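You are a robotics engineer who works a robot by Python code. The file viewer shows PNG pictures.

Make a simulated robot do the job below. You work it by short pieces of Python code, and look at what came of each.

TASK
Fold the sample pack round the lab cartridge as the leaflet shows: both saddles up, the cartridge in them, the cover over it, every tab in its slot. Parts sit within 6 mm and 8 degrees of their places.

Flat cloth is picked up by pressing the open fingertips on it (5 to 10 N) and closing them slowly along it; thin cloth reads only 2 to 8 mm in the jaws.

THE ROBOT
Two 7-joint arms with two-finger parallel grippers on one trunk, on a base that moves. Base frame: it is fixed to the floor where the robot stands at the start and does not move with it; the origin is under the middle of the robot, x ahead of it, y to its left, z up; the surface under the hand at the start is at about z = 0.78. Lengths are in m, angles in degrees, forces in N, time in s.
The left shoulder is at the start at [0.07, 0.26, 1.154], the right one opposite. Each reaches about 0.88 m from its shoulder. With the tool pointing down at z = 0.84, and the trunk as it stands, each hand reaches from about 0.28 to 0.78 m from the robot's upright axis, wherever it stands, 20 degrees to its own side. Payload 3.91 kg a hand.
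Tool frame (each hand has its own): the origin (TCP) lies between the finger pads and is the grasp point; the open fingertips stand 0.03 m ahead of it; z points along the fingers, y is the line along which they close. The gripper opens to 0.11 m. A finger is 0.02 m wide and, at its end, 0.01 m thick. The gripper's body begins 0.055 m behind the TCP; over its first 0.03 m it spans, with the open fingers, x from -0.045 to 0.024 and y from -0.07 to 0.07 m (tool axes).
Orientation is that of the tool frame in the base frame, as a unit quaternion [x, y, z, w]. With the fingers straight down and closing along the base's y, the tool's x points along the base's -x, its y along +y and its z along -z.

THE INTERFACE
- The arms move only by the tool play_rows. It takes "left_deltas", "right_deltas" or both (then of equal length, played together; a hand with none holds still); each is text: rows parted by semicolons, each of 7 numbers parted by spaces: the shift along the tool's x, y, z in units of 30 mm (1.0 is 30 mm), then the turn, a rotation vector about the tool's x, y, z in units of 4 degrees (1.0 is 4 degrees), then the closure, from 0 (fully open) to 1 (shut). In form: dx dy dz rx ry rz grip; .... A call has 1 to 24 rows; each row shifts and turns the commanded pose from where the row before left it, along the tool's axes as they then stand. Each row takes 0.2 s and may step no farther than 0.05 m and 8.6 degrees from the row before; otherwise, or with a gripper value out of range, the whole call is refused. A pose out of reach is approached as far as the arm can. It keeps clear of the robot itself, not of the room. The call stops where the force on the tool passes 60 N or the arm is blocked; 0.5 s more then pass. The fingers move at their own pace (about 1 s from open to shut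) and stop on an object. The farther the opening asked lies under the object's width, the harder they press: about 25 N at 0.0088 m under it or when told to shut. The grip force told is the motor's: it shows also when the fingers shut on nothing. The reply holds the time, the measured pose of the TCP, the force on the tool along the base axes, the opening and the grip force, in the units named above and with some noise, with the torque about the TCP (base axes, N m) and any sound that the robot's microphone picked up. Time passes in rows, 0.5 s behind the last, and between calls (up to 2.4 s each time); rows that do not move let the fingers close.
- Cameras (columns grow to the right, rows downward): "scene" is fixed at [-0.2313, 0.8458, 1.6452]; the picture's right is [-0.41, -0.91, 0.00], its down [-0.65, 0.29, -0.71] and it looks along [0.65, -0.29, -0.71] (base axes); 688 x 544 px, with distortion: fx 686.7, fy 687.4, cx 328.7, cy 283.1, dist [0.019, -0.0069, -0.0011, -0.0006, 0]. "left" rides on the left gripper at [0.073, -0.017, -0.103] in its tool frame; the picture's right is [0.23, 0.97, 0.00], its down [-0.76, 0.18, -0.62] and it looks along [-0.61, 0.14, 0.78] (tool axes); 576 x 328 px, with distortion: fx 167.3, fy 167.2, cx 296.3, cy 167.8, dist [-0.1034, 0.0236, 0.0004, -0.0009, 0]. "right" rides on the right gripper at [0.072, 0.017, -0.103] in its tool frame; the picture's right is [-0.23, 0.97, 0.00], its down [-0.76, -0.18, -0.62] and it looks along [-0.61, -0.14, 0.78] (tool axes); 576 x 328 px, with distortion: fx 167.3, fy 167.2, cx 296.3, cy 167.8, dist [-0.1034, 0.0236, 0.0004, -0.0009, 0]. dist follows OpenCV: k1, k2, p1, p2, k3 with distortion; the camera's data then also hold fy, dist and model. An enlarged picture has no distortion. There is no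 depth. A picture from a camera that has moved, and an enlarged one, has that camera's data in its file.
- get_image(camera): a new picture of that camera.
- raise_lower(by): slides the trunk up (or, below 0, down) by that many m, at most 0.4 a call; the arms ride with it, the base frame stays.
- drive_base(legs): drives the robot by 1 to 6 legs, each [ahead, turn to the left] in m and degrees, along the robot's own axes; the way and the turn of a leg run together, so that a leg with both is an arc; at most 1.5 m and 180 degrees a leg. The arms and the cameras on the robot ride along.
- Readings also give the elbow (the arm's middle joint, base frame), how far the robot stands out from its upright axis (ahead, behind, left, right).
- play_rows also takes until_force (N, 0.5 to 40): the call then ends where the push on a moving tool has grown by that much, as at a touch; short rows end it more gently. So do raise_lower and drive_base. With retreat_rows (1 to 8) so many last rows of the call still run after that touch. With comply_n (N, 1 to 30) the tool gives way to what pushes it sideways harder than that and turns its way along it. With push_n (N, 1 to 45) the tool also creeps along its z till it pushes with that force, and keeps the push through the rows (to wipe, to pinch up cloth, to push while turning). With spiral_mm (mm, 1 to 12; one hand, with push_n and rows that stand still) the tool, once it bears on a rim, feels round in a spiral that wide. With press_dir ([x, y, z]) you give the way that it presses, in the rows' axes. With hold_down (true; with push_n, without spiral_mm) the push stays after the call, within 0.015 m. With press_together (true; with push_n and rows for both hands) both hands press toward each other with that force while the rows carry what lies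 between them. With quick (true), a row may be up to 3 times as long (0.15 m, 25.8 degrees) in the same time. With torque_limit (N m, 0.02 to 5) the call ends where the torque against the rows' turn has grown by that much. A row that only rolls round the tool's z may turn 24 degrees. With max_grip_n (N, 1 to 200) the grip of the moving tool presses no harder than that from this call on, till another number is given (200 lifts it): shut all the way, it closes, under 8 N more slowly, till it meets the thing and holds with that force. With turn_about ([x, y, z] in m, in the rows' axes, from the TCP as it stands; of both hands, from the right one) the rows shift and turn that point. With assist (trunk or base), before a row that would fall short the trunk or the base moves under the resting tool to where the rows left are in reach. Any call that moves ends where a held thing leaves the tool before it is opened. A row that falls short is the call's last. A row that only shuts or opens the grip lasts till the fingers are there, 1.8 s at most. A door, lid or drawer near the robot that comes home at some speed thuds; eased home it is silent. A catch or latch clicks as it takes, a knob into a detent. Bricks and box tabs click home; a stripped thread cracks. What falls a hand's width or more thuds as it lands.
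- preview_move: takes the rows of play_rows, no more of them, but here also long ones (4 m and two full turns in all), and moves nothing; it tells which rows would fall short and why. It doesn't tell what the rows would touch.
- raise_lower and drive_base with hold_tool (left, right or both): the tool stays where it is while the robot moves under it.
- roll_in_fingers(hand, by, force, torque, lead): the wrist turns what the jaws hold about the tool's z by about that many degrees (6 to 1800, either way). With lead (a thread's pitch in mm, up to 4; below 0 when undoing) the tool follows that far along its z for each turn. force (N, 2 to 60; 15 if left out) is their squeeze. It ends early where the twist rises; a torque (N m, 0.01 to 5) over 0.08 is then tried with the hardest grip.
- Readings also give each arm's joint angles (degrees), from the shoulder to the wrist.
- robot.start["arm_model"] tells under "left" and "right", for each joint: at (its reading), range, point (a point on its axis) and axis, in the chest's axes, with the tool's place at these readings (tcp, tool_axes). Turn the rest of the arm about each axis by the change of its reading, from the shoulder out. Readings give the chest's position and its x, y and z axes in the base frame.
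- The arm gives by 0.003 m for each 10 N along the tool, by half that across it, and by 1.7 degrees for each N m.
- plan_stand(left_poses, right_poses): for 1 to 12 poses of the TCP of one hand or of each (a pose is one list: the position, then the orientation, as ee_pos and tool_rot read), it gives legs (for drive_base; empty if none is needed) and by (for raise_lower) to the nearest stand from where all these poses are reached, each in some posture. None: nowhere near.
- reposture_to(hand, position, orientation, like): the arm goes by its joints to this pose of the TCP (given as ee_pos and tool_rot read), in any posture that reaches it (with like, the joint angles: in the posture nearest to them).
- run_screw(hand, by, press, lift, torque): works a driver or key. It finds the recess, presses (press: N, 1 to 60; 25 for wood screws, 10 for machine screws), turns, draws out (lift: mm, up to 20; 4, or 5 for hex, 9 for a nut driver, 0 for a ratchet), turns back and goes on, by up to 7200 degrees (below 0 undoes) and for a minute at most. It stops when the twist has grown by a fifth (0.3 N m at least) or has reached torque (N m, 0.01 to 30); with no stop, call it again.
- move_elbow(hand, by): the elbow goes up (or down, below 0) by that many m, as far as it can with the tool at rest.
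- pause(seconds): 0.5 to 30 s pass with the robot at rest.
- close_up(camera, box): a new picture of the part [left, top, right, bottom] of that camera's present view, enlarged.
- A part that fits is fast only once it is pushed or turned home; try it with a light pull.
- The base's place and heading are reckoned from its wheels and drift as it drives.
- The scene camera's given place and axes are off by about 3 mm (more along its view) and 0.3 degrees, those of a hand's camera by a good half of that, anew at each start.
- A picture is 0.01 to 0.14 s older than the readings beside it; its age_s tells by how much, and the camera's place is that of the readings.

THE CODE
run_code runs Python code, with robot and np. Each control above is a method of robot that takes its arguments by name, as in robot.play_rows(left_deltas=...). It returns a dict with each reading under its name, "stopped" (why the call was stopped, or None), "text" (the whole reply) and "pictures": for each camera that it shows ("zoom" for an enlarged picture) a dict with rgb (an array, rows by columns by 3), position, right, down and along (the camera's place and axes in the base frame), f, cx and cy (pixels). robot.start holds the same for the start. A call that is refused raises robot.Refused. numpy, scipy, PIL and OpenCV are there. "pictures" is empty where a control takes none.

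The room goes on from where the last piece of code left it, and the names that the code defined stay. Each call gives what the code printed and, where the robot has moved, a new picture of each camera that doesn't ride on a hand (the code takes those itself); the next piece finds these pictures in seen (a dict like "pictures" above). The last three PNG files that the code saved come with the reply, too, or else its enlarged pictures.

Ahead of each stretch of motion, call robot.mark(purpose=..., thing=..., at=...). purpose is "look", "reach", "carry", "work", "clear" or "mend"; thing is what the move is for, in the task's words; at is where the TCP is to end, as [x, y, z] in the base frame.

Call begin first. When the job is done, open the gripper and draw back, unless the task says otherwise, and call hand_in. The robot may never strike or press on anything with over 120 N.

Request:
begin()

```text
The code runs in /workdir/runs/start0.
t: 0.0
left_ee_pos: [0.3828, 0.4163, 1.1627]
left_tool_rot: [-0.001, 1.0, 0.0, 0.0]
left_ft_force: [-0.1, 0.9, 0.1]
left_ft_torque: [0.0, 0.0, -0.02]
left_width: 0.1103
left_gripper_force: 0.0
left_joint angles: [-7.6, 140.0, 21.2, 118.2, -67.6, 46.1, 141.2]
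left_elbow: [0.1387, 0.495, 1.4449]
right_ee_pos: [0.5208, -0.079, 1.1827]
right_tool_rot: [0.002, 1.0, 0.001, 0.0]
right_ft_force: [0.3, 0.8, -0.4]
right_ft_torque: [0.03, -0.01, 0.02]
right_width: 0.11
right_gripper_force: 0.2
right_joint angles: [152.3, -3.8, -146.7, 89.1, -26.7, 62.8, -172.5]
right_elbow: [0.2678, -0.219, 1.4745]
trunk travel left (down, up): [-0.664, 0.276]
robot x, y, heading: [0.0008, 0.0018, -0.1]
stands out: [0.565, 0.284, 0.577, 0.323]
chest position: [-0.0011, -0.0006, 1.154]
chest axes: [[1.0, 0.0, -0.0001], [0.0, 1.0, -0.0002], [0.0001, 0.0002, 1.0]]
at 0 s; pictures: scene
```

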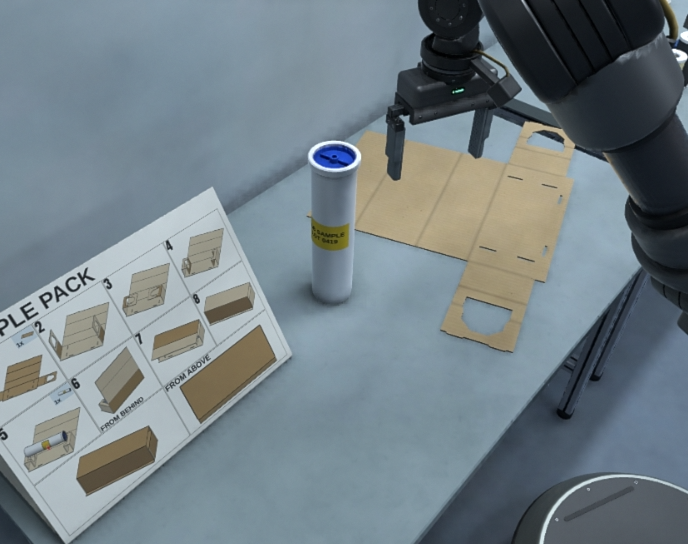

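```python
from PIL import Image
import cv2
print(robot.start.keys())
def save(p,name):
    Image.fromarray(p['rgb']).save(name)
r=robot.close_up(camera='scene',box=[0,180,300,544]); print(r['pictures']['zoom']['rgb'].shape); save(r['pictures']['zoom'],'leaf.png')
L=robot.get_image(camera='left')['pictures']['left']; save(L,'L.png')
R=robot.get_image(camera='right')['pictures']['right']; save(R,'R.png')
print({k:v for k,v in L.items() if k!='rgb'})
print(robot.start['arm_model'])
```

```text
dict_keys(['stopped', 'text', 't', 'left_ee_pos', 'left_tool_rot', 'left_ft_force', 'left_ft_torque', 'left_width', 'left_gripper_force', 'left_joint angles', 'left_elbow', 'right_ee_pos', 'right_tool_rot', 'right_ft_force', 'right_ft_torque', 'right_width', 'right_gripper_force', 'right_joint angles', 'right_elbow', 'trunk travel left (down, up)', 'robot x, y, heading', 'stands out', 'chest position', 'chest axes', 'pictures', 'arm_model'])
(541, 688, 3)
{'position': array([0.3109, 0.4007, 1.2651]), 'right': array([-2.283e-01,  9.736e-01,  6.000e-04]), 'down': array([0.7616, 0.1782, 0.623 ]), 'along': array([ 0.6064,  0.1427, -0.7822]), 'f': 167.3, 'cx': 296.3, 'cy': 167.8, 'fy': 167.2, 'dist': array([-0.1034,  0.0236,  0.0004, -0.0009,  0.    ]), 'model': 'radial', 'age_s': 0.022}
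{'left': {'at': [-7.55, 140.05, 21.15, 118.18, -67.59, 46.07, 141.16], 'range': [[-66.0, 170.0], [-23.0, 147.0], [-147.0, 147.0], [2.0, 144.0], [-84.0, 84.0], [-115.0, 115.0], [-172.0, 172.0]], 'point': [[0.0698, 0.1876, 0.0001], [0.0698, 0.26, 0.0001], [0.0813, 0.3328, 0.0864], [0.1375, 0.4943, 0.2911], [0.3386, 0.3809, 0.2521], [0.3821, 0.4159, 0.1983], [0.3821, 0.416, 0.1433]], 'axis': [[0.0, -1.0, -0.0002], [0.9913, 0.0, -0.1313], [-0.1006, -0.642, -0.7601], [0.2791, 0.715, -0.641], [-0.5396, -0.4353, -0.7206], [-0.6279, 0.7783, 0.0], [-0.0005, -0.0004, 1.0]], 'slides': [False, False, False, False, False, False, False], 'tcp': [0.3822, 0.416, 0.0083], 'tool_axes': [[-1.0, -0.0009, -0.0005], [-0.0009, 1.0, 0.0004], [0.0005, 0.0004, -1.0]]}, 'right': {'at': [152.31, -3.79, -146.68, 89.08, -26.75, 62.81, -172.46], 'range': [[-66.0, 170.0], [-23.0, 147.0], [-147.0, 147.0], [2.0, 144.0], [-84.0, 84.0], [-115.0, 115.0], [-172.0, 172.0]], 'point': [[0.0698, -0.188, 0.0001], [0.0698, -0.2603, 0.0], [0.1225, -0.2529, 0.1003], [0.2677, -0.2184, 0.3214], [0.4512, -0.0892, 0.2548], [0.5196, -0.0803, 0.2195], [0.5197, -0.0802, 0.1645]], 'axis': [[0.0, -1.0, -0.0002], [0.8856, 0.0001, -0.4645], [0.4635, 0.0659, 0.8836], [-0.5121, 0.8337, 0.2065], [0.4519, 0.0571, 0.8902], [-0.1286, 0.9917, 0.0017], [0.0015, 0.0019, -1.0]], 'slides': [False, False, False, False, False, False, False], 'tcp': [0.5199, -0.0799, 0.0295], 'tool_axes': [[-1.0, 0.0027, -0.0015], [0.0027, 1.0, 0.0019], [0.0015, 0.0019, -1.0]]}}
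at 0 s; pictures: leaf.png, L.png, R.png
```

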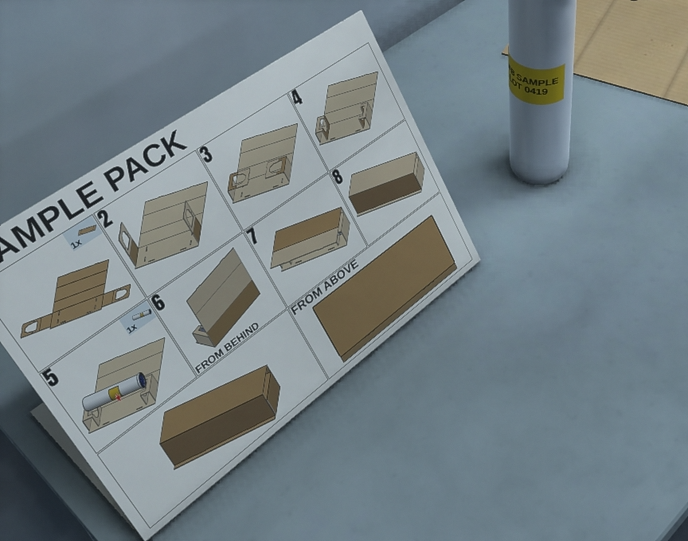

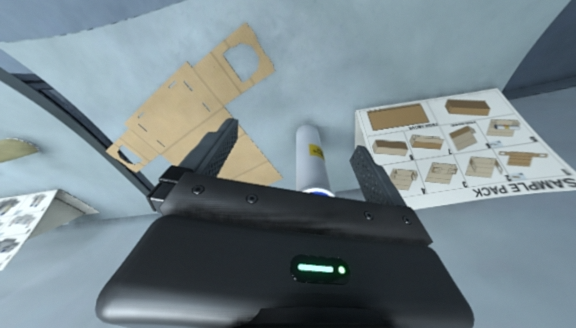

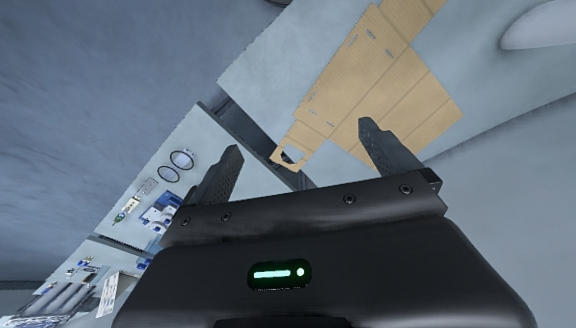

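```python
def zoom(cam,box,name):
    r=robot.close_up(camera=cam,box=box); p=r['pictures']['zoom']; save(p,name); return p
zoom('scene',[0,310,115,410],'a.png')
zoom('scene',[45,290,160,381],'b.png')
zoom('scene',[115,220,240,325],'c.png')
```

```text
at 0 s; pictures: a.png, b.png, c.png
```

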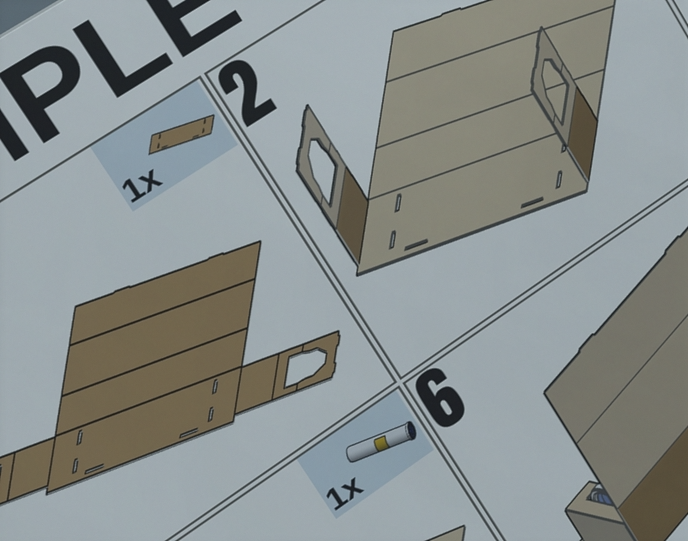

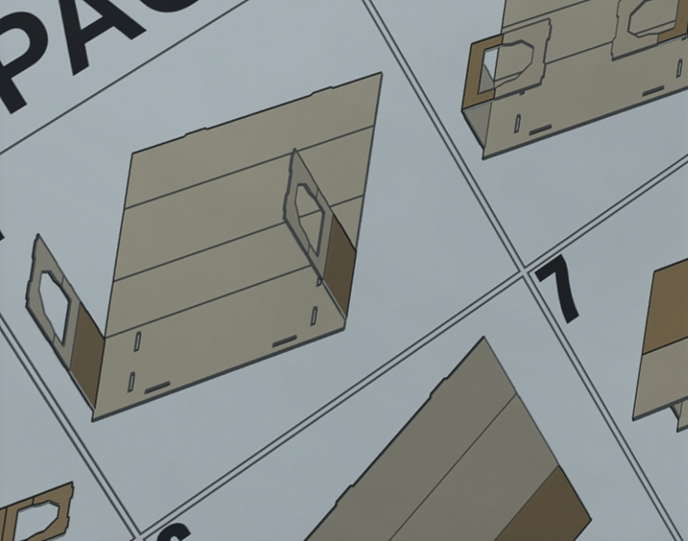

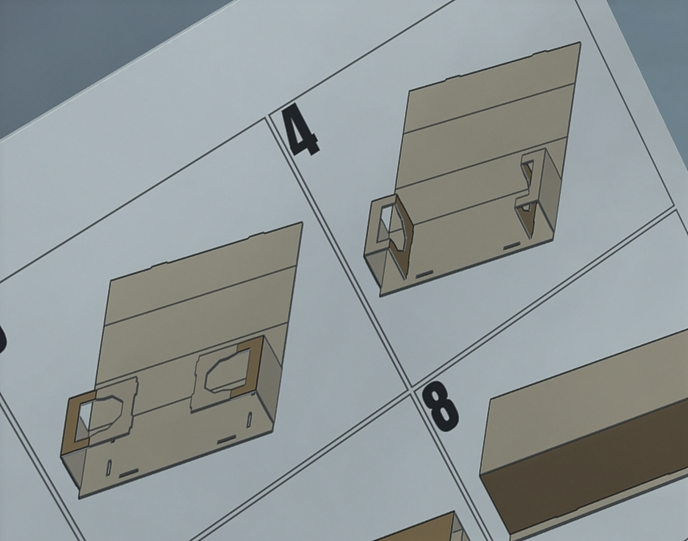

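```python
zoom('scene',[5,385,120,476],'a.png')
zoom('scene',[85,315,210,420],'b.png')
zoom('scene',[170,270,295,430],'c.png')
```

```text
at 0 s; pictures: a.png, b.png, c.png
```

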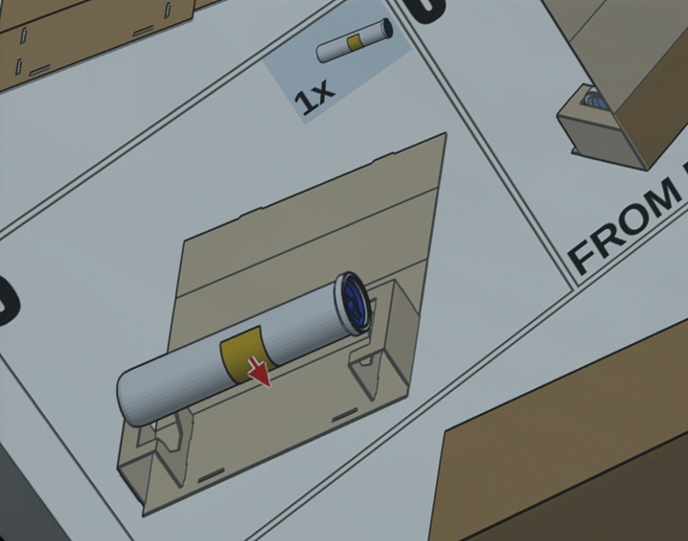

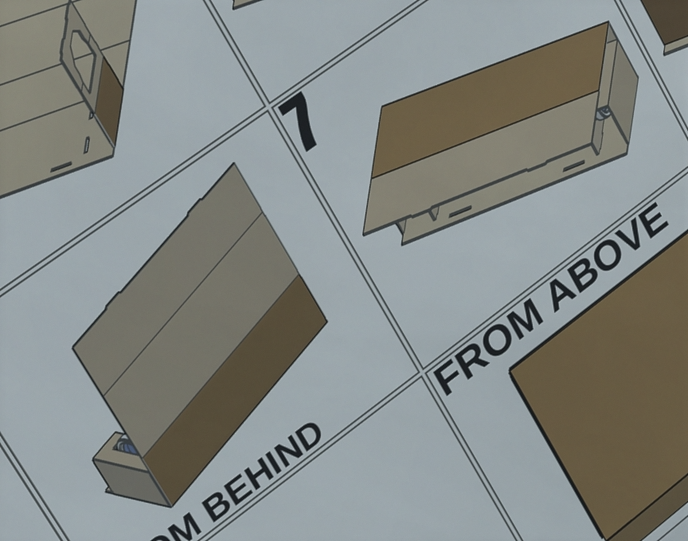

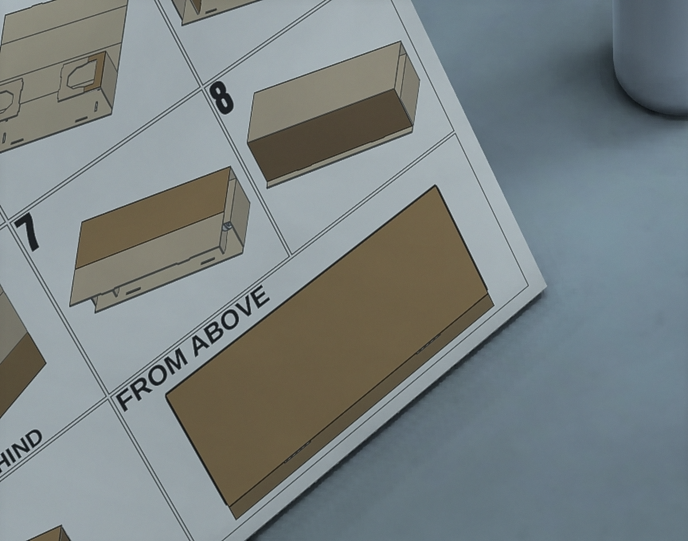

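```python
Z0=zoom('scene',[295,110,600,360],'a.png')
Z1=zoom('scene',[430,230,580,360],'b.png')
Z2=zoom('scene',[470,110,600,240],'c.png')
```

```text
at 0 s; pictures: a.png, b.png, c.png
```

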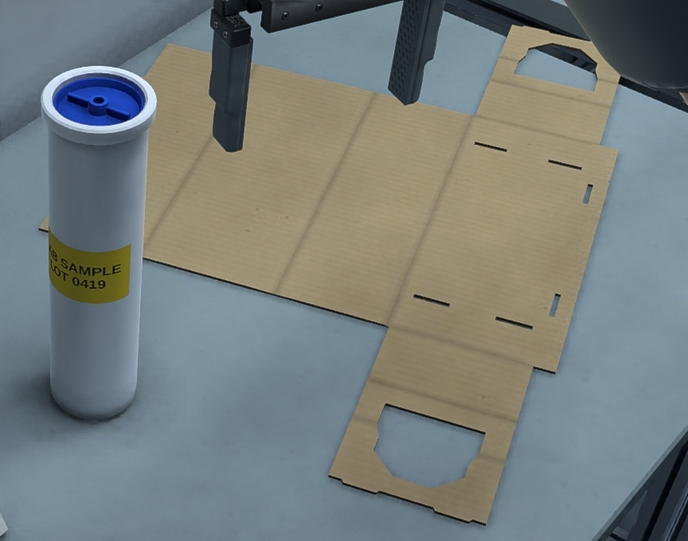

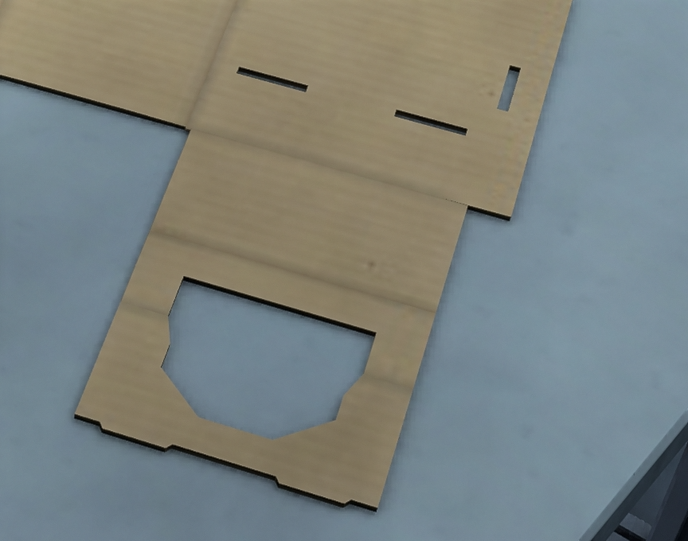

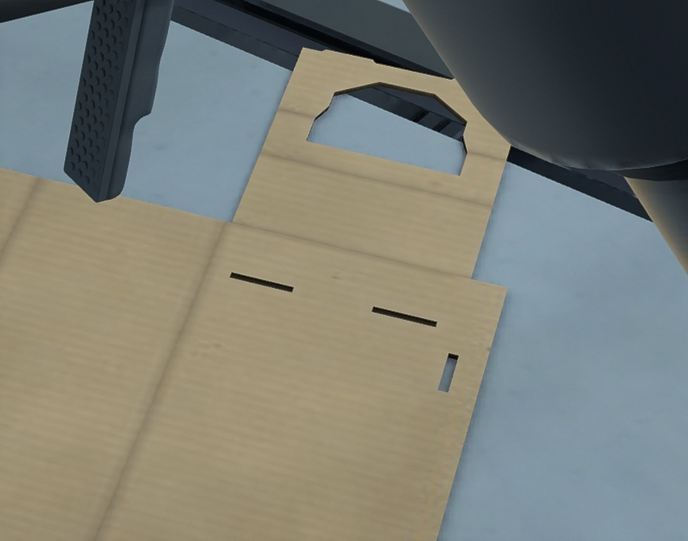

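```python
from scipy.spatial.transform import Rotation as Rot
def camK(p):
    return np.array([[p['f'],0,p['cx']],[0,p.get('fy',p['f']),p['cy']],[0,0,1.]]), np.array(p.get('dist',np.zeros(5)),float)
def camR(p): return np.array([p['right'],p['down'],p['along']],float)
def ray(p,uv):
    K,d=camK(p)
    n=cv2.undistortPointsIter(np.array(uv,float).reshape(-1,1,2),K,d,None,None,(3,100,1e-9)).reshape(-1,2)
    v=np.c_[n,np.ones(len(n))]@camR(p)
    return v/np.linalg.norm(v,axis=1,keepdims=True)
def onz(p,uv,z):
    v=ray(p,uv); o=np.array(p['position'])
    return o+v*((z-o[2])/v[:,2])[:,None]
def proj(p,X):
    K,d=camK(p); X=np.array(X,float).reshape(-1,3)
    c=(X-np.array(p['position']))@camR(p).T
    x=c[:,0]/c[:,2]; y=c[:,1]/c[:,2]; r2=x*x+y*y
    k=1+d[0]*r2+d[1]*r2**2+d[4]*r2**3
    xd=x*k+2*d[2]*x*y+d[3]*(r2+2*x*x); yd=y*k+d[2]*(r2+2*y*y)+2*d[3]*x*y
    return np.c_[K[0,0]*xd+K[0,2],K[1,1]*yd+K[1,2]]
def tri(obs):
    A=np.zeros((3,3));b=np.zeros(3)
    for p,uv in obs:
        v=ray(p,uv)[0];M=np.eye(3)-np.outer(v,v);A+=M;b+=M@np.array(p['position'])
    X=np.linalg.solve(A,b)
    return X,[np.round(proj(p,X)[0]-uv,1) for p,uv in obs]
def topview(p,x0,x1,y0,y1,z,res=0.001,grid=0.05):
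    xs=np.arange(x1,x0,-res); ys=np.arange(y1,y0,-res)
    YY,XX=np.meshgrid(ys,xs)
    uv=proj(p,np.c_[XX.ravel(),YY.ravel(),np.full(XX.size,z)]).reshape(*XX.shape,2).astype(np.float32)
    im=cv2.remap(p['rgb'],uv[...,0],uv[...,1],cv2.INTER_CUBIC).copy()
    if grid:
        for x in np.arange(np.ceil(x0/grid)*grid,x1,grid):
            r=int(round((x1-x)/res)); im[r:r+1,::4]=(255,0,0); cv2.putText(im,'%.2f'%x,(0,r),0,0.35,(255,255,0))
        for y in np.arange(np.ceil(y0/grid)*grid,y1,grid):
            c=int(round((y1-y)/res)); im[::4,c:c+1]=(255,0,0); cv2.putText(im,'%.2f'%y,(c,10),0,0.35,(255,255,0))
    return im
S0=robot.get_image(camera='scene')['pictures']['scene']
print({k:v for k,v in Z0.items() if k!='rgb'})
Image.fromarray(topview(S0,0.15,0.95,-0.45,0.75,0.78,res=0.00125)).save('a.png')
Image.fromarray(topview(R,0.15,0.95,-0.45,0.75,0.78,res=0.00125)).save('b.png')
Image.fromarray(topview(L,0.15,0.95,-0.45,0.75,0.78,res=0.00125)).save('c.png')
```

```text
{'position': array([-0.2313,  0.8458,  1.6452]), 'right': array([-0.4087, -0.9127,  0.    ]), 'down': array([-0.6456,  0.2891, -0.7068]), 'along': array([ 0.6451, -0.2889, -0.7074]), 'f': 1491.1, 'cx': 86.5, 'cy': 374.6, 'age_s': 0.126}
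at 0 s; pictures: a.png, b.png, c.png
```

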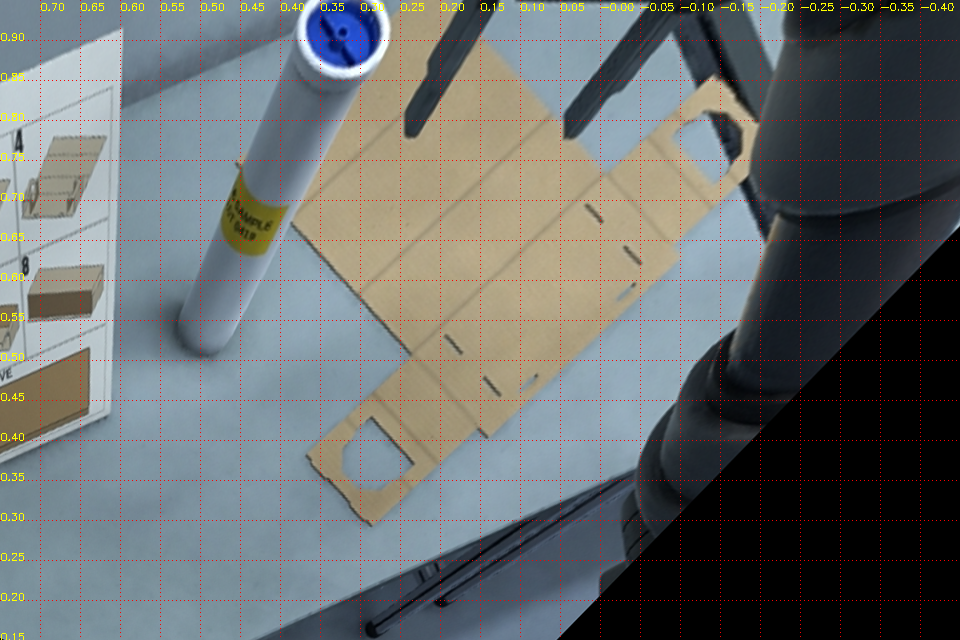

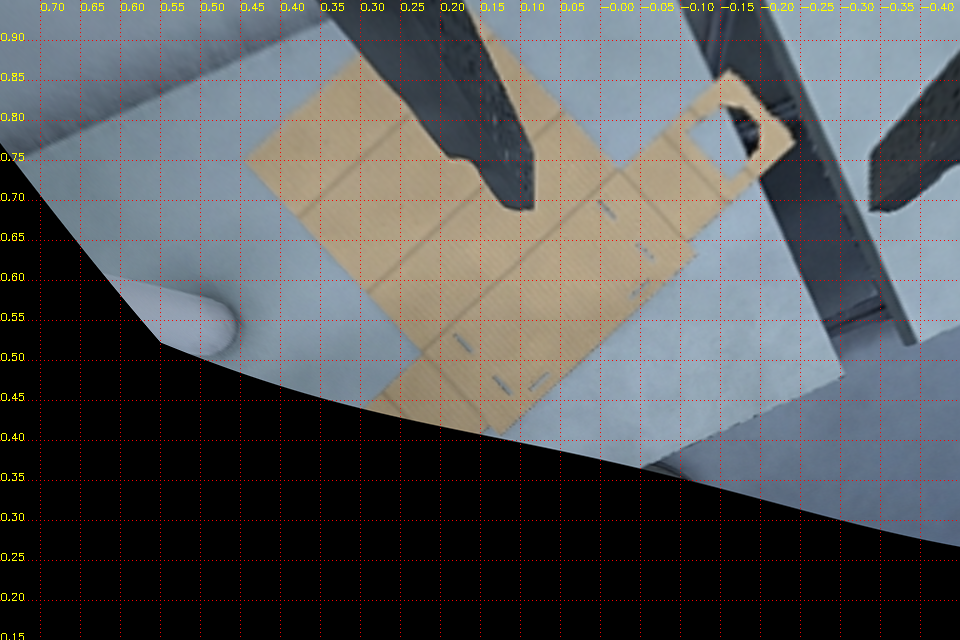

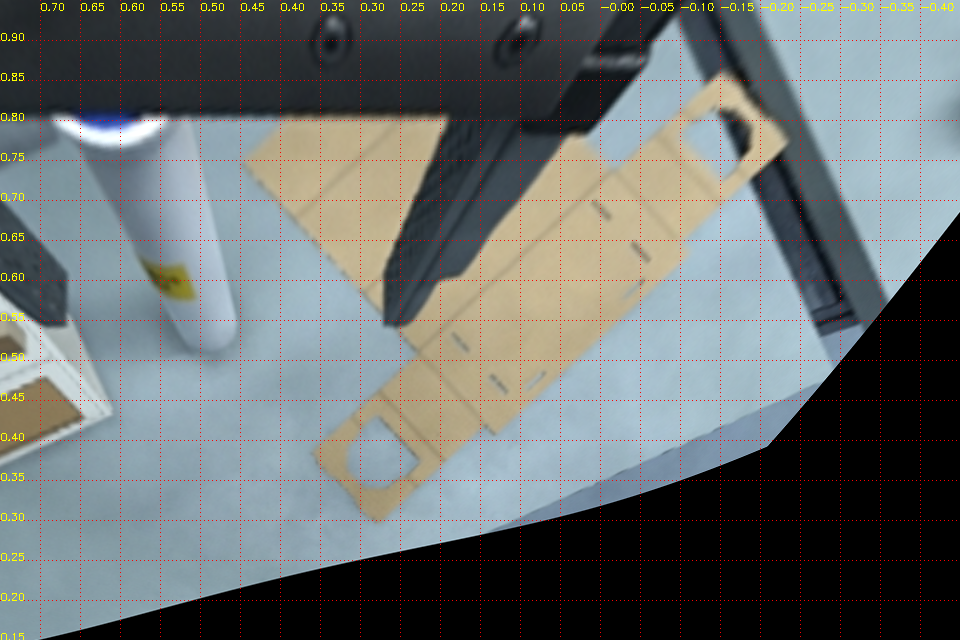

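```python
ZL=zoom('left',[95,10,295,200],'a.png')
ZR=zoom('right',[260,0,480,185],'b.png')
print(ZL['rgb'].shape,ZR['rgb'].shape)
ZC=zoom('scene',[295,125,410,315],'c.png')
```

```text
(326, 576, 3) (326, 576, 3)
at 0 s; pictures: a.png, b.png, c.png
```

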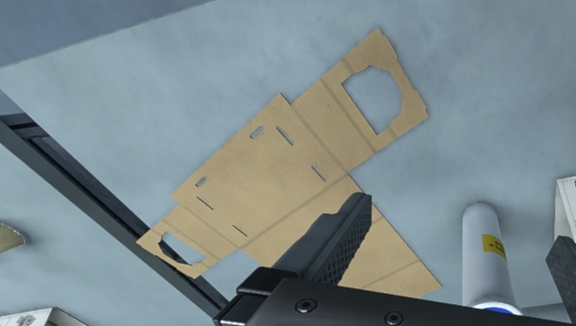

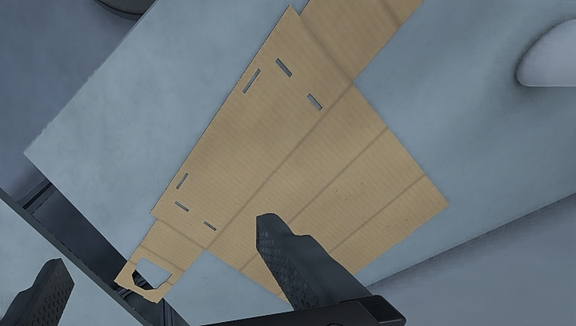

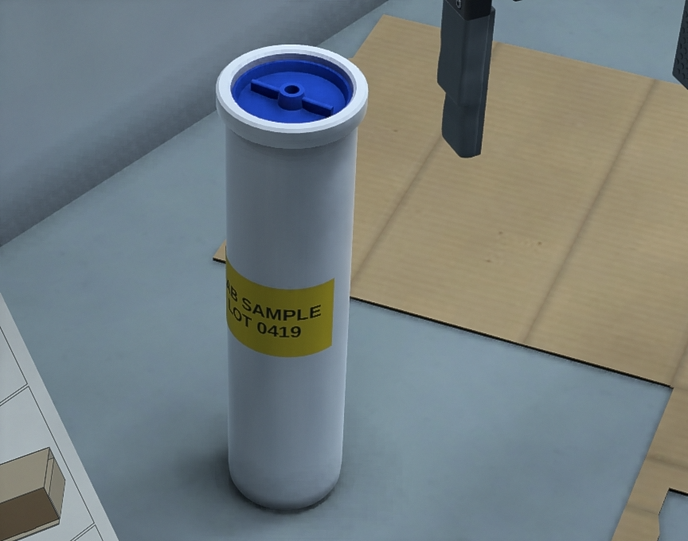

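```python
np.set_printoptions(precision=4,suppress=True,linewidth=150)
for n,o in dict(
 FL=[(Z1,(511,216)),(ZL,(281,93)),(ZR,(290,5))],
 FR=[(Z2,(507,289)),(ZL,(171,195)),(ZR,(151,212))],
 JL=[(Z1,(188,127)),(ZL,(349,175)),(ZR,(353,83))],
 JR=[(Z2,(232,222)),(ZR,(206,250))],
 CL=[(ZC,(213,258)),(ZL,(442,287)),(ZR,(448,205))],
 WF=[(Z1,(377,508)),(ZL,(378,27))],
 WR=[(Z1,(75,414)),(ZL,(429,116))]).items():
    X,e=tri(o); print(n,X,e, [onz(p,uv,0.783)[0][:2] for p,uv in o])
```

```text
FL [0.408  0.1308 0.772 ] [array([ 4.9, -0.3]), array([ 0.8, -0.3]), array([0.4, 1.6])] [array([0.4007, 0.1417]), array([0.4065, 0.1356]), array([0.4072, 0.126 ])]
FR [ 0.6389 -0.1172  0.768 ] [array([ 5.2, -1.5]), array([ 1.3, -0.2]), array([0.4, 0.6])] [array([ 0.6241, -0.0977]), array([ 0.6301, -0.1044]), array([ 0.632 , -0.1163])]
JL [0.5139 0.2297 0.7728] [array([ 0.2, -1.6]), array([ 0.2, -1.1]), array([-0. ,  1.1])] [array([0.5044, 0.2376]), array([0.5118, 0.2329]), array([0.5112, 0.2236])]
JR [ 0.7475 -0.0207  0.7675] [array([-1.9, -2.1]), array([-0.4, -0.5])] [array([ 0.7282, -0.0052]), array([ 0.7401, -0.0213])]
CL [0.7554 0.4518 0.7732] [array([ 0.3, -0.8]), array([0.2, 0. ]), array([-0.4, -0.1])] [array([0.7436, 0.4567]), array([0.7466, 0.4501]), array([0.7501, 0.4427])]
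WF [0.297  0.2776 0.771 ] [array([ 4.3, -0.2]), array([1. , 1.1])] [array([0.2904, 0.2869]), array([0.2966, 0.2792])]
WR [0.3869 0.3624 0.7723] [array([2. , 0.4]), array([0.3, 0.4])] [array([0.3798, 0.3689]), array([0.3848, 0.3626])]
at 0 s; pictures: none, as the robot has not moved
```

```python
zt=0.772
FL=onz(Z1,(511,216),zt)[0]; FR=onz(Z2,(507,289),zt)[0]; JL=onz(Z1,(188,127),zt)[0]; JR=onz(Z2,(232,222),zt)[0]
CL=onz(ZC,(213,258),zt)[0]; CR=onz(ZC,(384,15),zt)[0]
print(FL,FR,JL,JR,CL,CR)
u=(FR-FL)/np.linalg.norm(FR-FL); print(np.linalg.norm(FR-FL),np.degrees(np.arctan2(u[1],u[0])))
w=CL-FL; print(np.linalg.norm(w),np.degrees(np.arctan2(w[1],w[0])))
w=CR-FR; print(np.linalg.norm(w),np.degrees(np.arctan2(w[1],w[0])))
def frame(o,ang):
    a=np.radians(ang); U=np.array([np.cos(a),np.sin(a),0]); V=np.array([-np.sin(a),np.cos(a),0])
    return np.array(o,float),U,V
def bview(p,F,u0,u1,v0,v1,h=0,res=0.0005,grid=0.02):
    o,U,V=F
    us=np.arange(u0,u1,res); vs=np.arange(v1,v0,-res)
    UU,VV=np.meshgrid(us,vs)
    X=o+UU.reshape(-1,1)*U+VV.reshape(-1,1)*V+np.array([0,0,h])
    uv=proj(p,X).reshape(*UU.shape,2).astype(np.float32)
    im=cv2.remap(p['rgb'],uv[...,0],uv[...,1],cv2.INTER_CUBIC).copy()
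    if grid:
        for x in np.arange(np.ceil(u0/grid),u1/grid)*grid:
            c=int(round((x-u0)/res)); im[::6,c:c+1]=(255,0,0); cv2.putText(im,'%d'%round(x*1000),(c,10),0,0.33,(255,255,0))
        for y in np.arange(np.ceil(v0/grid),v1/grid)*grid:
            r=int(round((v1-y)/res)); im[r:r+1,::6]=(255,0,0); cv2.putText(im,'%d'%round(y*1000),(0,r),0,0.33,(255,255,0))
    return im
Fs=frame((FL+FR)/2,np.degrees(np.arctan2(u[1],u[0])))
Image.fromarray(bview(Z1,Fs,-0.37,-0.09,-0.02,0.18,res=0.00025,grid=0.01)).save('a.png')
Image.fromarray(bview(Z2,Fs,0.08,0.37,-0.02,0.18,res=0.00025,grid=0.01)).save('b.png')
Image.fromarray(bview(Z0,Fs,-0.37,0.37,-0.02,0.5,res=0.0006,grid=0.02)).save('c.png')
```

```text
[0.4087 0.1328 0.772 ] [ 0.635  -0.1097  0.772 ] [0.5137 0.2298 0.772 ] [ 0.7405 -0.0161  0.772 ] [0.7561 0.4517 0.772 ] [0.9834 0.2061 0.772 ]
0.33163137995256853 -46.982411781300094
0.47155835767812215 42.559554096517175
0.47022858258705724 42.18571869253288
at 0 s; pictures: a.png, b.png, c.png
```

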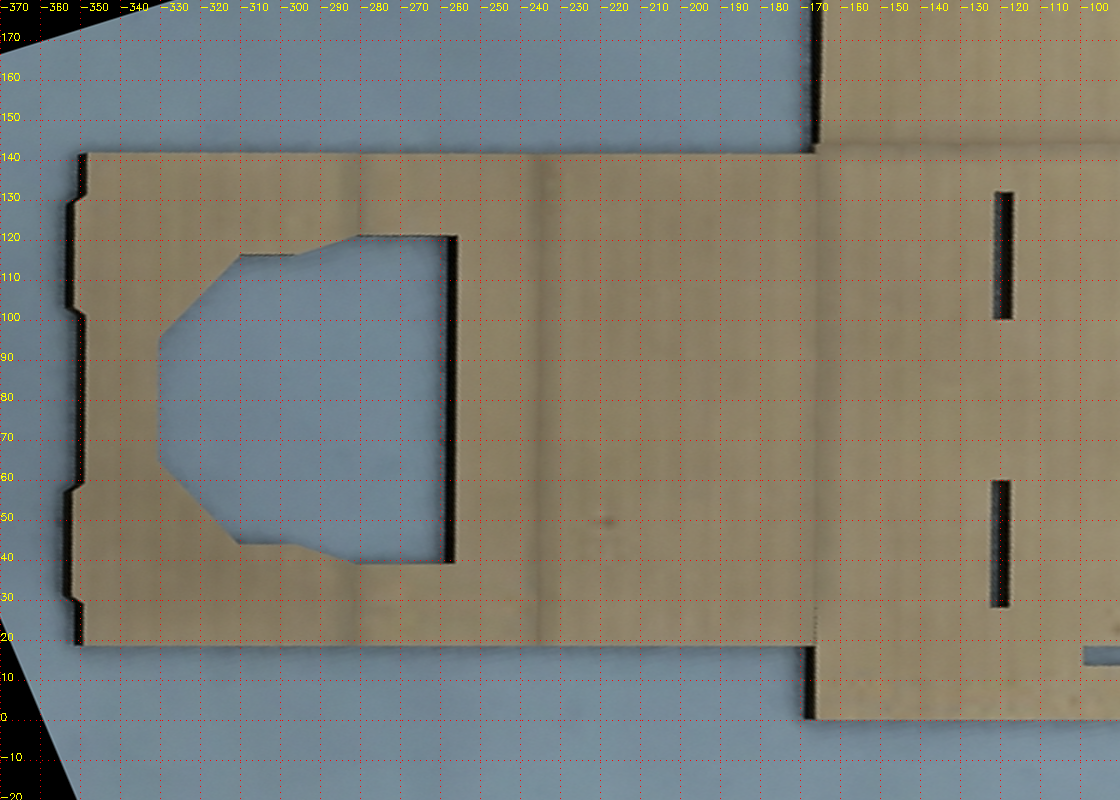

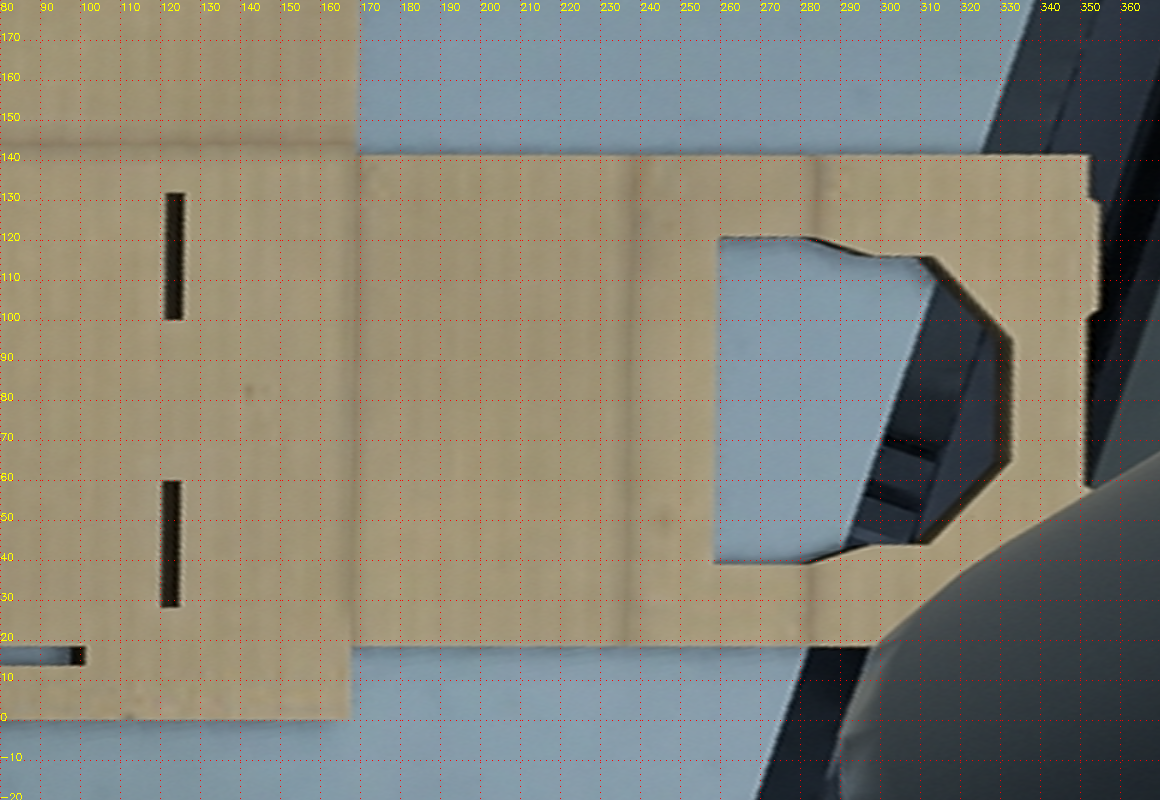

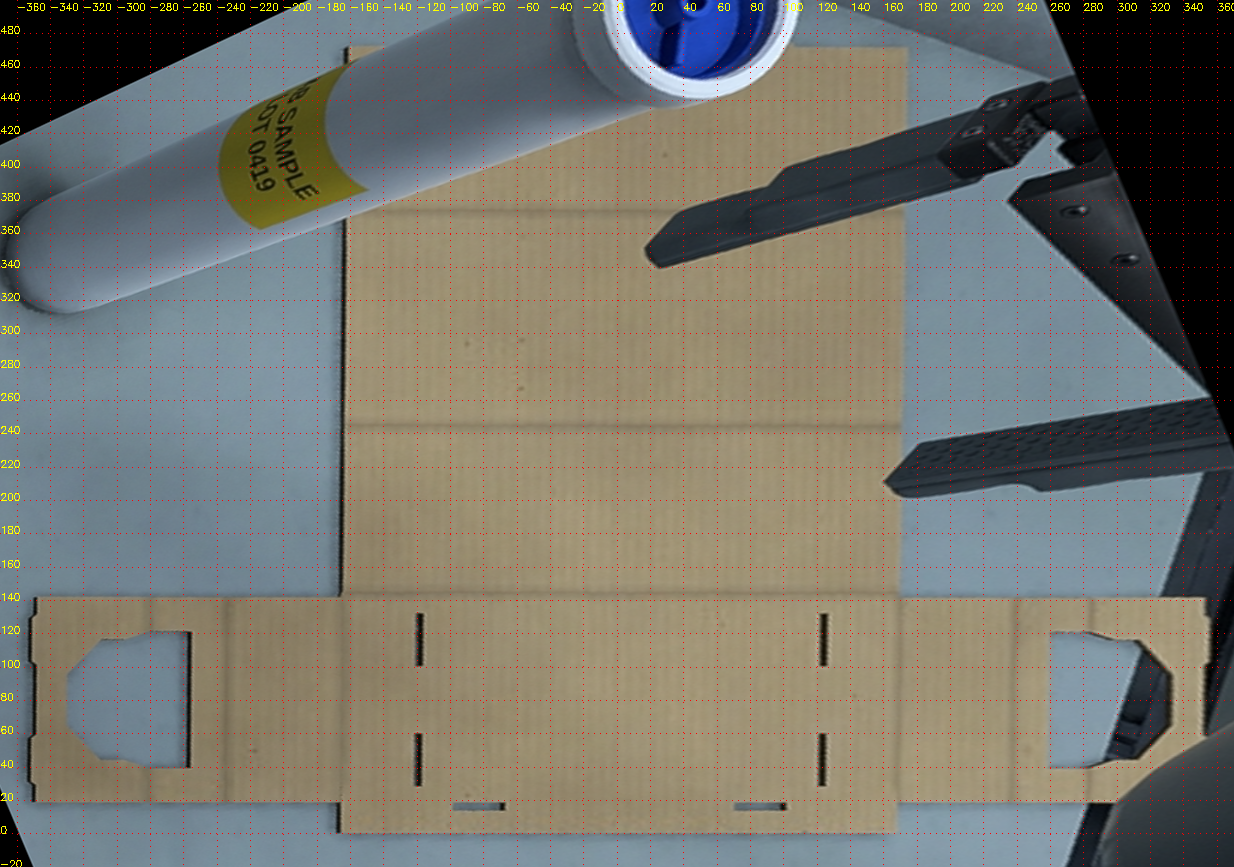

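```python
zT=0.769
e=onz(S0,[(416,544),(640,270)],zT); print('front edge scene',e, np.degrees(np.arctan2(*(e[1]-e[0])[[1,0]])))
e2=onz(ZR,[(24,153),(157,0),(190,326)],zT); print('right cam',e2)
e3=onz(ZL,[(0,67),(220,0)],zT); print('left cam',e3)
print('leaflet',onz(S0,[(292,356),(68,543)],zT))
# cartridge
X,err=tri([(ZC,(292,95)),(L,(316,197))]); print('cap',X,err)
print('foot',onz(ZC,[(285,510),(229,470),(342,470)],zT), onz(ZL,[(480,201)],zT), onz(ZR,[(516,70)],zT))
AM=robot.start['arm_model']
def rotm(ax,a):
    ax=np.array(ax)/np.linalg.norm(ax); K=np.array([[0,-ax[2],ax[1]],[ax[2],0,-ax[0]],[-ax[1],ax[0],0]])
    return np.eye(3)+np.sin(a)*K+(1-np.cos(a))*K@K
def fk(h,q):
    m=AM[h]; Rm=np.eye(3); t=np.zeros(3); pts=[];axs=[]
    for i in range(7):
        p=np.array(m['point'][i]); ax=np.array(m['axis'][i])
        pts.append(Rm@p+t); axs.append(Rm@ax)
        Ri=rotm(ax,np.radians(q[i]-m['at'][i])); t=t+Rm@(p-Ri@p); Rm=Rm@Ri
    return Rm@np.array(m['tcp'])+t, Rm@np.array(m['tool_axes']).T, np.array(pts),np.array(axs)
for h in ['left','right']:
    p,Rm,pts,axs=fk(h,[0,0,0,0,0,0,0]); print(h,p,'\n',Rm,'\n',pts,'\n',axs)
zoom('right',[0,0,300,170],'a.png'); zoom('scene',[380,0,540,190],'b.png'); zoom('scene',[400,250,688,544],'c.png')
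```

```text
front edge scene [[ 0.0818  0.5806  0.769 ]
 [ 0.3651 -0.0465  0.769 ]] -65.68890315418527
right cam [[ 0.4836 -0.309   0.769 ]
 [ 0.361  -0.0407  0.769 ]
 [ 0.9749 -0.0905  0.769 ]]
left cam [[ 0.4713 -0.2785  0.769 ]
 [ 0.3176  0.0688  0.769 ]]
leaflet [[0.4389 0.6112 0.769 ]
 [0.2693 0.9941 0.769 ]]
cap [0.5362 0.4918 1.0559] [array([2. , 4.6]), array([0. , 1.4])]
foot [[0.5183 0.504  0.769 ]
 [0.5639 0.5218 0.769 ]
 [0.535  0.4573 0.769 ]] [[0.5109 0.4843 0.769 ]] [[0.5526 0.4656 0.769 ]]
left [ 0.0698  0.2601 -0.8779] 
 [[-1.      0.0001 -0.    ]
 [ 0.0001  1.      0.0001]
 [ 0.      0.0001 -1.    ]] 
 [[ 0.0698  0.1876  0.0001]
 [ 0.0698  0.26    0.0001]
 [ 0.0699  0.2601 -0.1134]
 [ 0.1008  0.2602 -0.3783]
 [ 0.0698  0.2601 -0.6104]
 [ 0.0698  0.2602 -0.6879]
 [ 0.0698  0.2601 -0.7429]] 
 [[ 0.     -1.     -0.0002]
 [ 1.     -0.      0.0001]
 [-0.     -0.0002  1.    ]
 [ 0.     -1.     -0.0001]
 [ 1.     -0.     -0.    ]
 [-0.     -1.     -0.0001]
 [ 0.     -0.0001  1.    ]]
right [ 0.0698 -0.2602 -0.8778] 
 [[-1.      0.0001  0.0001]
 [ 0.0001  1.      0.0002]
 [-0.0001  0.0002 -1.    ]] 
 [[ 0.0698 -0.188   0.0001]
 [ 0.0698 -0.2603  0.0002]
 [ 0.0697 -0.2604 -0.1134]
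 [ 0.1008 -0.2604 -0.3783]
 [ 0.0698 -0.2603 -0.6104]
 [ 0.0698 -0.2603 -0.6878]
 [ 0.0698 -0.2602 -0.7428]] 
 [[ 0.     -1.     -0.0002]
 [-1.      0.     -0.0002]
 [ 0.0002  0.0002 -1.    ]
 [-0.0001 -1.     -0.0002]
 [-1.      0.     -0.0002]
 [-0.0001 -1.     -0.0002]
 [ 0.0001  0.0002 -1.    ]]
at 0 s; pictures: a.png, b.png, c.png
```

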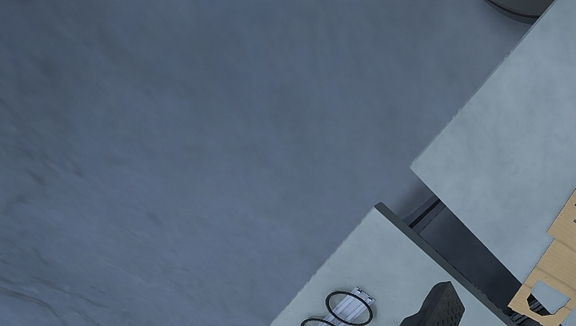

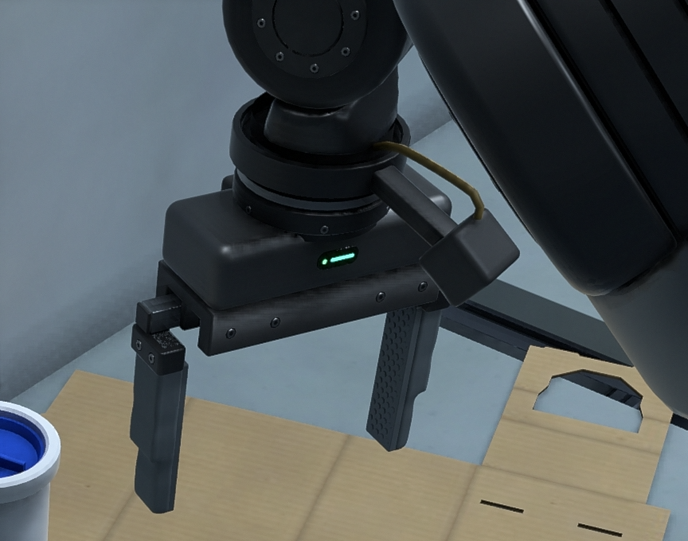

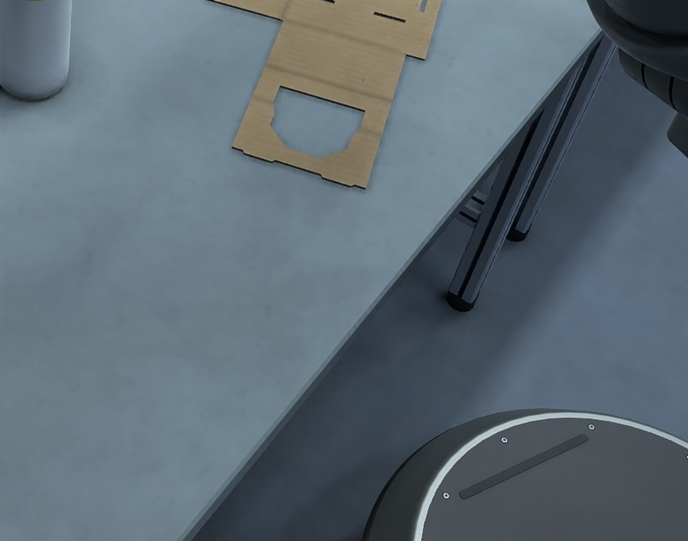

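```python
def ik(h,pos,Rt,q0,it=60,null=0.3):
    rg=np.array(AM[h]['range']); mid=rg.mean(1); hw=(rg[:,1]-rg[:,0])/2
    q=np.array(q0,float)
    for k in range(it):
        p,Rm,pts,axs=fk(h,q)
        e=np.r_[pos-p,0.2*Rot.from_matrix(Rt@Rm.T).as_rotvec()]
        J=np.r_[np.cross(axs,p-pts).T,0.2*axs.T]
        Jp=J.T@np.linalg.inv(J@J.T+1e-4*np.eye(6))
        x=(q-mid)/hw
        g=-np.sign(x)*np.abs(x)**5*(null if k<it-8 else 0)
        dq=Jp@e+(np.eye(7)-np.linalg.pinv(J)@J)@g
        m=np.abs(dq).max()
        if m>0.25: dq*=0.25/m
        q=np.clip(q+np.degrees(dq),rg[:,0],rg[:,1])
    p,Rm,pts,axs=fk(h,q)
    return q,np.linalg.norm(pos-p),np.degrees(Rot.from_matrix(Rt@Rm.T).magnitude()),np.minimum(q-rg[:,0],rg[:,1]-q).min(),pts
Zv=np.array([0,0,1.])
def chain(O,Hd,h1,Ls,th,g):
    # O outward unit, Hd tool z, h1 hinge point at the TCP's station along the hinge
    d=lambda a: np.cos(np.radians(a))*O+np.sin(np.radians(a))*Zv
    c=np.cumsum(th); P=h1+Ls[0]*d(c[0])+Ls[1]*d(c[1])+g*d(c[2])
    x=-d(c[2]); return P,np.array([x,np.cross(Hd,x),Hd]).T
def testwing(D,yc,zs,verbose=False):
    O=np.array([0,1.,0]); Hd=np.array([1.,0,0]); h1=np.array([D-0.038,yc+0.1665,0.7705-zs])
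    q=np.array([-20,40,0,100,0,0,100.]); out=[]
    P,Rt=chain(O,Hd,h1,(0.069,0.0455),(45,45,45),0.03)
    qm=ik('left',P,Rt,[-20,40,0,100,0,0,0.],it=100)[0]
    for seq in (np.arange(45,-1,-15),np.arange(60,91,15)):
        q=qm
        for t in seq:
            P,Rt=chain(O,Hd,h1,(0.069,0.0455),(t,t,t),0.03)
            q,ep,er,mg,pts=ik('left',P,Rt,q,it=40); out.append((t,ep,er,mg))
            if verbose: print(t,q.round(0),round(ep,4),round(er,1),round(mg),pts[3])
    o=np.array(out); return o[:,1].max().round(4),o[:,2].max().round(1),o[:,3].min().round(0)
for D in (0.42,0.48,0.55,0.62):
    print(D,[testwing(D,0.0,zs) for zs in (1.25,1.154,1.08,1.0)])
testwing(0.5,0,1.154,True)
```

```text
0.42 [(np.float64(0.0), np.float64(0.9), np.float64(0.0)), (np.float64(0.0002), np.float64(20.1), np.float64(0.0)), (np.float64(0.0696), np.float64(36.5), np.float64(0.0)), (np.float64(0.1801), np.float64(37.9), np.float64(0.0))]
0.48 [(np.float64(0.0), np.float64(0.0), np.float64(3.0)), (np.float64(0.0001), np.float64(14.4), np.float64(0.0)), (np.float64(0.0141), np.float64(32.3), np.float64(0.0)), (np.float64(0.0953), np.float64(39.8), np.float64(0.0))]
0.55 [(np.float64(0.0), np.float64(0.0), np.float64(11.0)), (np.float64(0.0001), np.float64(5.5), np.float64(0.0)), (np.float64(0.0002), np.float64(21.4), np.float64(0.0)), (np.float64(0.0013), np.float64(42.5), np.float64(0.0))]
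0.62 [(np.float64(0.0), np.float64(0.0), np.float64(17.0)), (np.float64(0.0), np.float64(0.0), np.float64(6.0)), (np.float64(0.0001), np.float64(6.1), np.float64(0.0)), (np.float64(0.0003), np.float64(23.4), np.float64(0.0))]
45 [ -9.  15. -39. 132.  45. -23. -59.] 0.0 0.0 12 [ 0.0368  0.3377 -0.3701]
30 [-11.  25. -34. 131.  42. -22.  -2.] 0.0 0.0 13 [ 0.0283  0.4019 -0.3496]
15 [-14.  32. -32. 124.  40. -15.  56.] 0.0 0.0 20 [ 0.0178  0.4476 -0.3259]
0 [-16.  29. -27. 112.  34.  -4. 108.] 0.0 0.0 32 [ 0.0015  0.4319 -0.3315]
60 [  -7.   10.  -45.  127.   49.  -18. -107.] 0.0 0.0 17 [ 0.0433  0.3025 -0.3763]
75 [  -4.   11.  -53.  119.   55.  -13. -148.] 0.0 0.0 24 [ 0.0607  0.3051 -0.3768]
90 [   8.   17.  -74.  112.   75.  -14. -172.] 0.0001 12.1 0 [ 0.133   0.345  -0.3645]
at 0 s; pictures: none, as the robot has not moved
```

```python
def manifold(h,P,Rt,q0,n=40,step=4):
    rg=np.array(AM[h]['range']); res=[]
    for sgn in (1,-1):
        q=np.array(q0,float); prev=None
        for k in range(n):
            for j in range(4):
                p,Rm,pts,axs=fk(h,q)
                e=np.r_[P-p,0.2*Rot.from_matrix(Rt@Rm.T).as_rotvec()]
                J=np.r_[np.cross(axs,p-pts).T,0.2*axs.T]
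                q=q+np.degrees(np.linalg.pinv(J)@e)
            res.append((sgn*k,np.minimum(q-rg[:,0],rg[:,1]-q).min(),q.copy(),pts[3].copy()))
            nv=np.linalg.svd(J)[2][-1]
            if prev is None: nv=nv*np.sign(nv[1])*sgn
            elif nv@prev<0: nv=-nv
            prev=nv; q=q+step*nv
    res.sort(key=lambda r:r[0]); return res
O=np.array([0,1.,0]); Hd=np.array([1.,0,0])
for D,yc,zs in [(0.5,0,1.154),(0.5,0,1.28),(0.58,0,1.2),(0.58,0,1.28),(0.58,-0.06,1.28),(0.58,0.06,1.28),(0.5,0,1.36)]:
    h1=np.array([D-0.038,yc+0.1665,0.7705-zs]); print(D,yc,zs)
    for t,q7 in ((0,108),(45,-50),(90,-170)):
        P,Rt=chain(O,Hd,h1,(0.069,0.0455),(t,t,t),0.03)
        q=ik('left',P,Rt,[-10,30,-30,110,30,0,q7],it=60)[0]
        m=manifold('left',P,Rt,q); b=max(m,key=lambda r:r[1])
        print('  ',t,round(b[1]),b[2].round(0),b[3].round(2),sum(r[1]>0 for r in m))
```

```text
0.5 0 1.154
   0 33 [ -9.  37. -44. 111.  49.  -6. 112.] [ 0.04  0.47 -0.31] 57
   45 12 [  5.  26. -63. 132.  70. -23. -58.] [ 0.12  0.4  -0.35] 38
   90 -10 [  21.   19.  -93.  110.   93.  -20. -182.] [ 0.2   0.35 -0.34] 0
0.5 0 1.28
   0 46 [-11.  23. -33.  83.  38.  16. 118.] [ 0.03  0.39 -0.35] 72
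   45 36 [ -9.  19. -46. 108.  48.  -4. -39.] [ 0.04  0.36 -0.36] 43
   90 12 [   5.   13.  -72.   83.   70.   -3. -160.] [ 0.11  0.32 -0.37] 19
0.58 0 1.2
   0 49 [ -2.  27. -34.  92.  35.  -0. 116.] [ 0.08  0.42 -0.35] 66
   45 31 [  8.  22. -51. 113.  53. -22. -41.] [ 0.14  0.38 -0.35] 43
   90 9 [  21.   17.  -80.   91.   74.  -21. -163.] [ 0.21  0.34 -0.34] 16
0.58 0 1.28
   0 45 [  2.  22. -39.  71.  39.  12. 124.] [ 0.11  0.39 -0.36] 80
   45 40 [  2.  18. -44.  99.  44.  -8. -33.] [ 0.11  0.35 -0.37] 47
   90 19 [  14.   10.  -69.   72.   64.   -6. -153.] [ 0.17  0.3  -0.36] 28
0.58 -0.06 1.28
   0 40 [  3.  17. -43.  71.  43.  11. 120.] [ 0.11  0.35 -0.37] 70
   45 34 [  5.  11. -50.  95.  49.  -8. -38.] [ 0.12  0.31 -0.37] 42
   90 18 [  14.    2.  -70.   65.   65.   -5. -154.] [ 0.18  0.24 -0.36] 26
0.58 0.06 1.28
   0 47 [ -0.  24. -27.  70.  29.  18. 123.] [ 0.09  0.4  -0.35] 80
   45 44 [ -0.  24. -39. 100.  39.  -8. -28.] [ 0.09  0.4  -0.35] 54
   90 22 [  12.   18.  -67.   77.   61.   -6. -150.] [ 0.16  0.35 -0.36] 31
0.5 0 1.36
   0 38 [ -3.  15. -36.  54.  44.  30. 129.] [ 0.08  0.34 -0.37] 79
   45 38 [ -9.  15. -42.  91.  45.   8. -31.] [ 0.04  0.34 -0.37] 48
   90 22 [   1.    3.  -57.   58.   61.   15. -150.] [ 0.1   0.25 -0.38] 30
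at 0 s; pictures: none, as the robot has not moved
```

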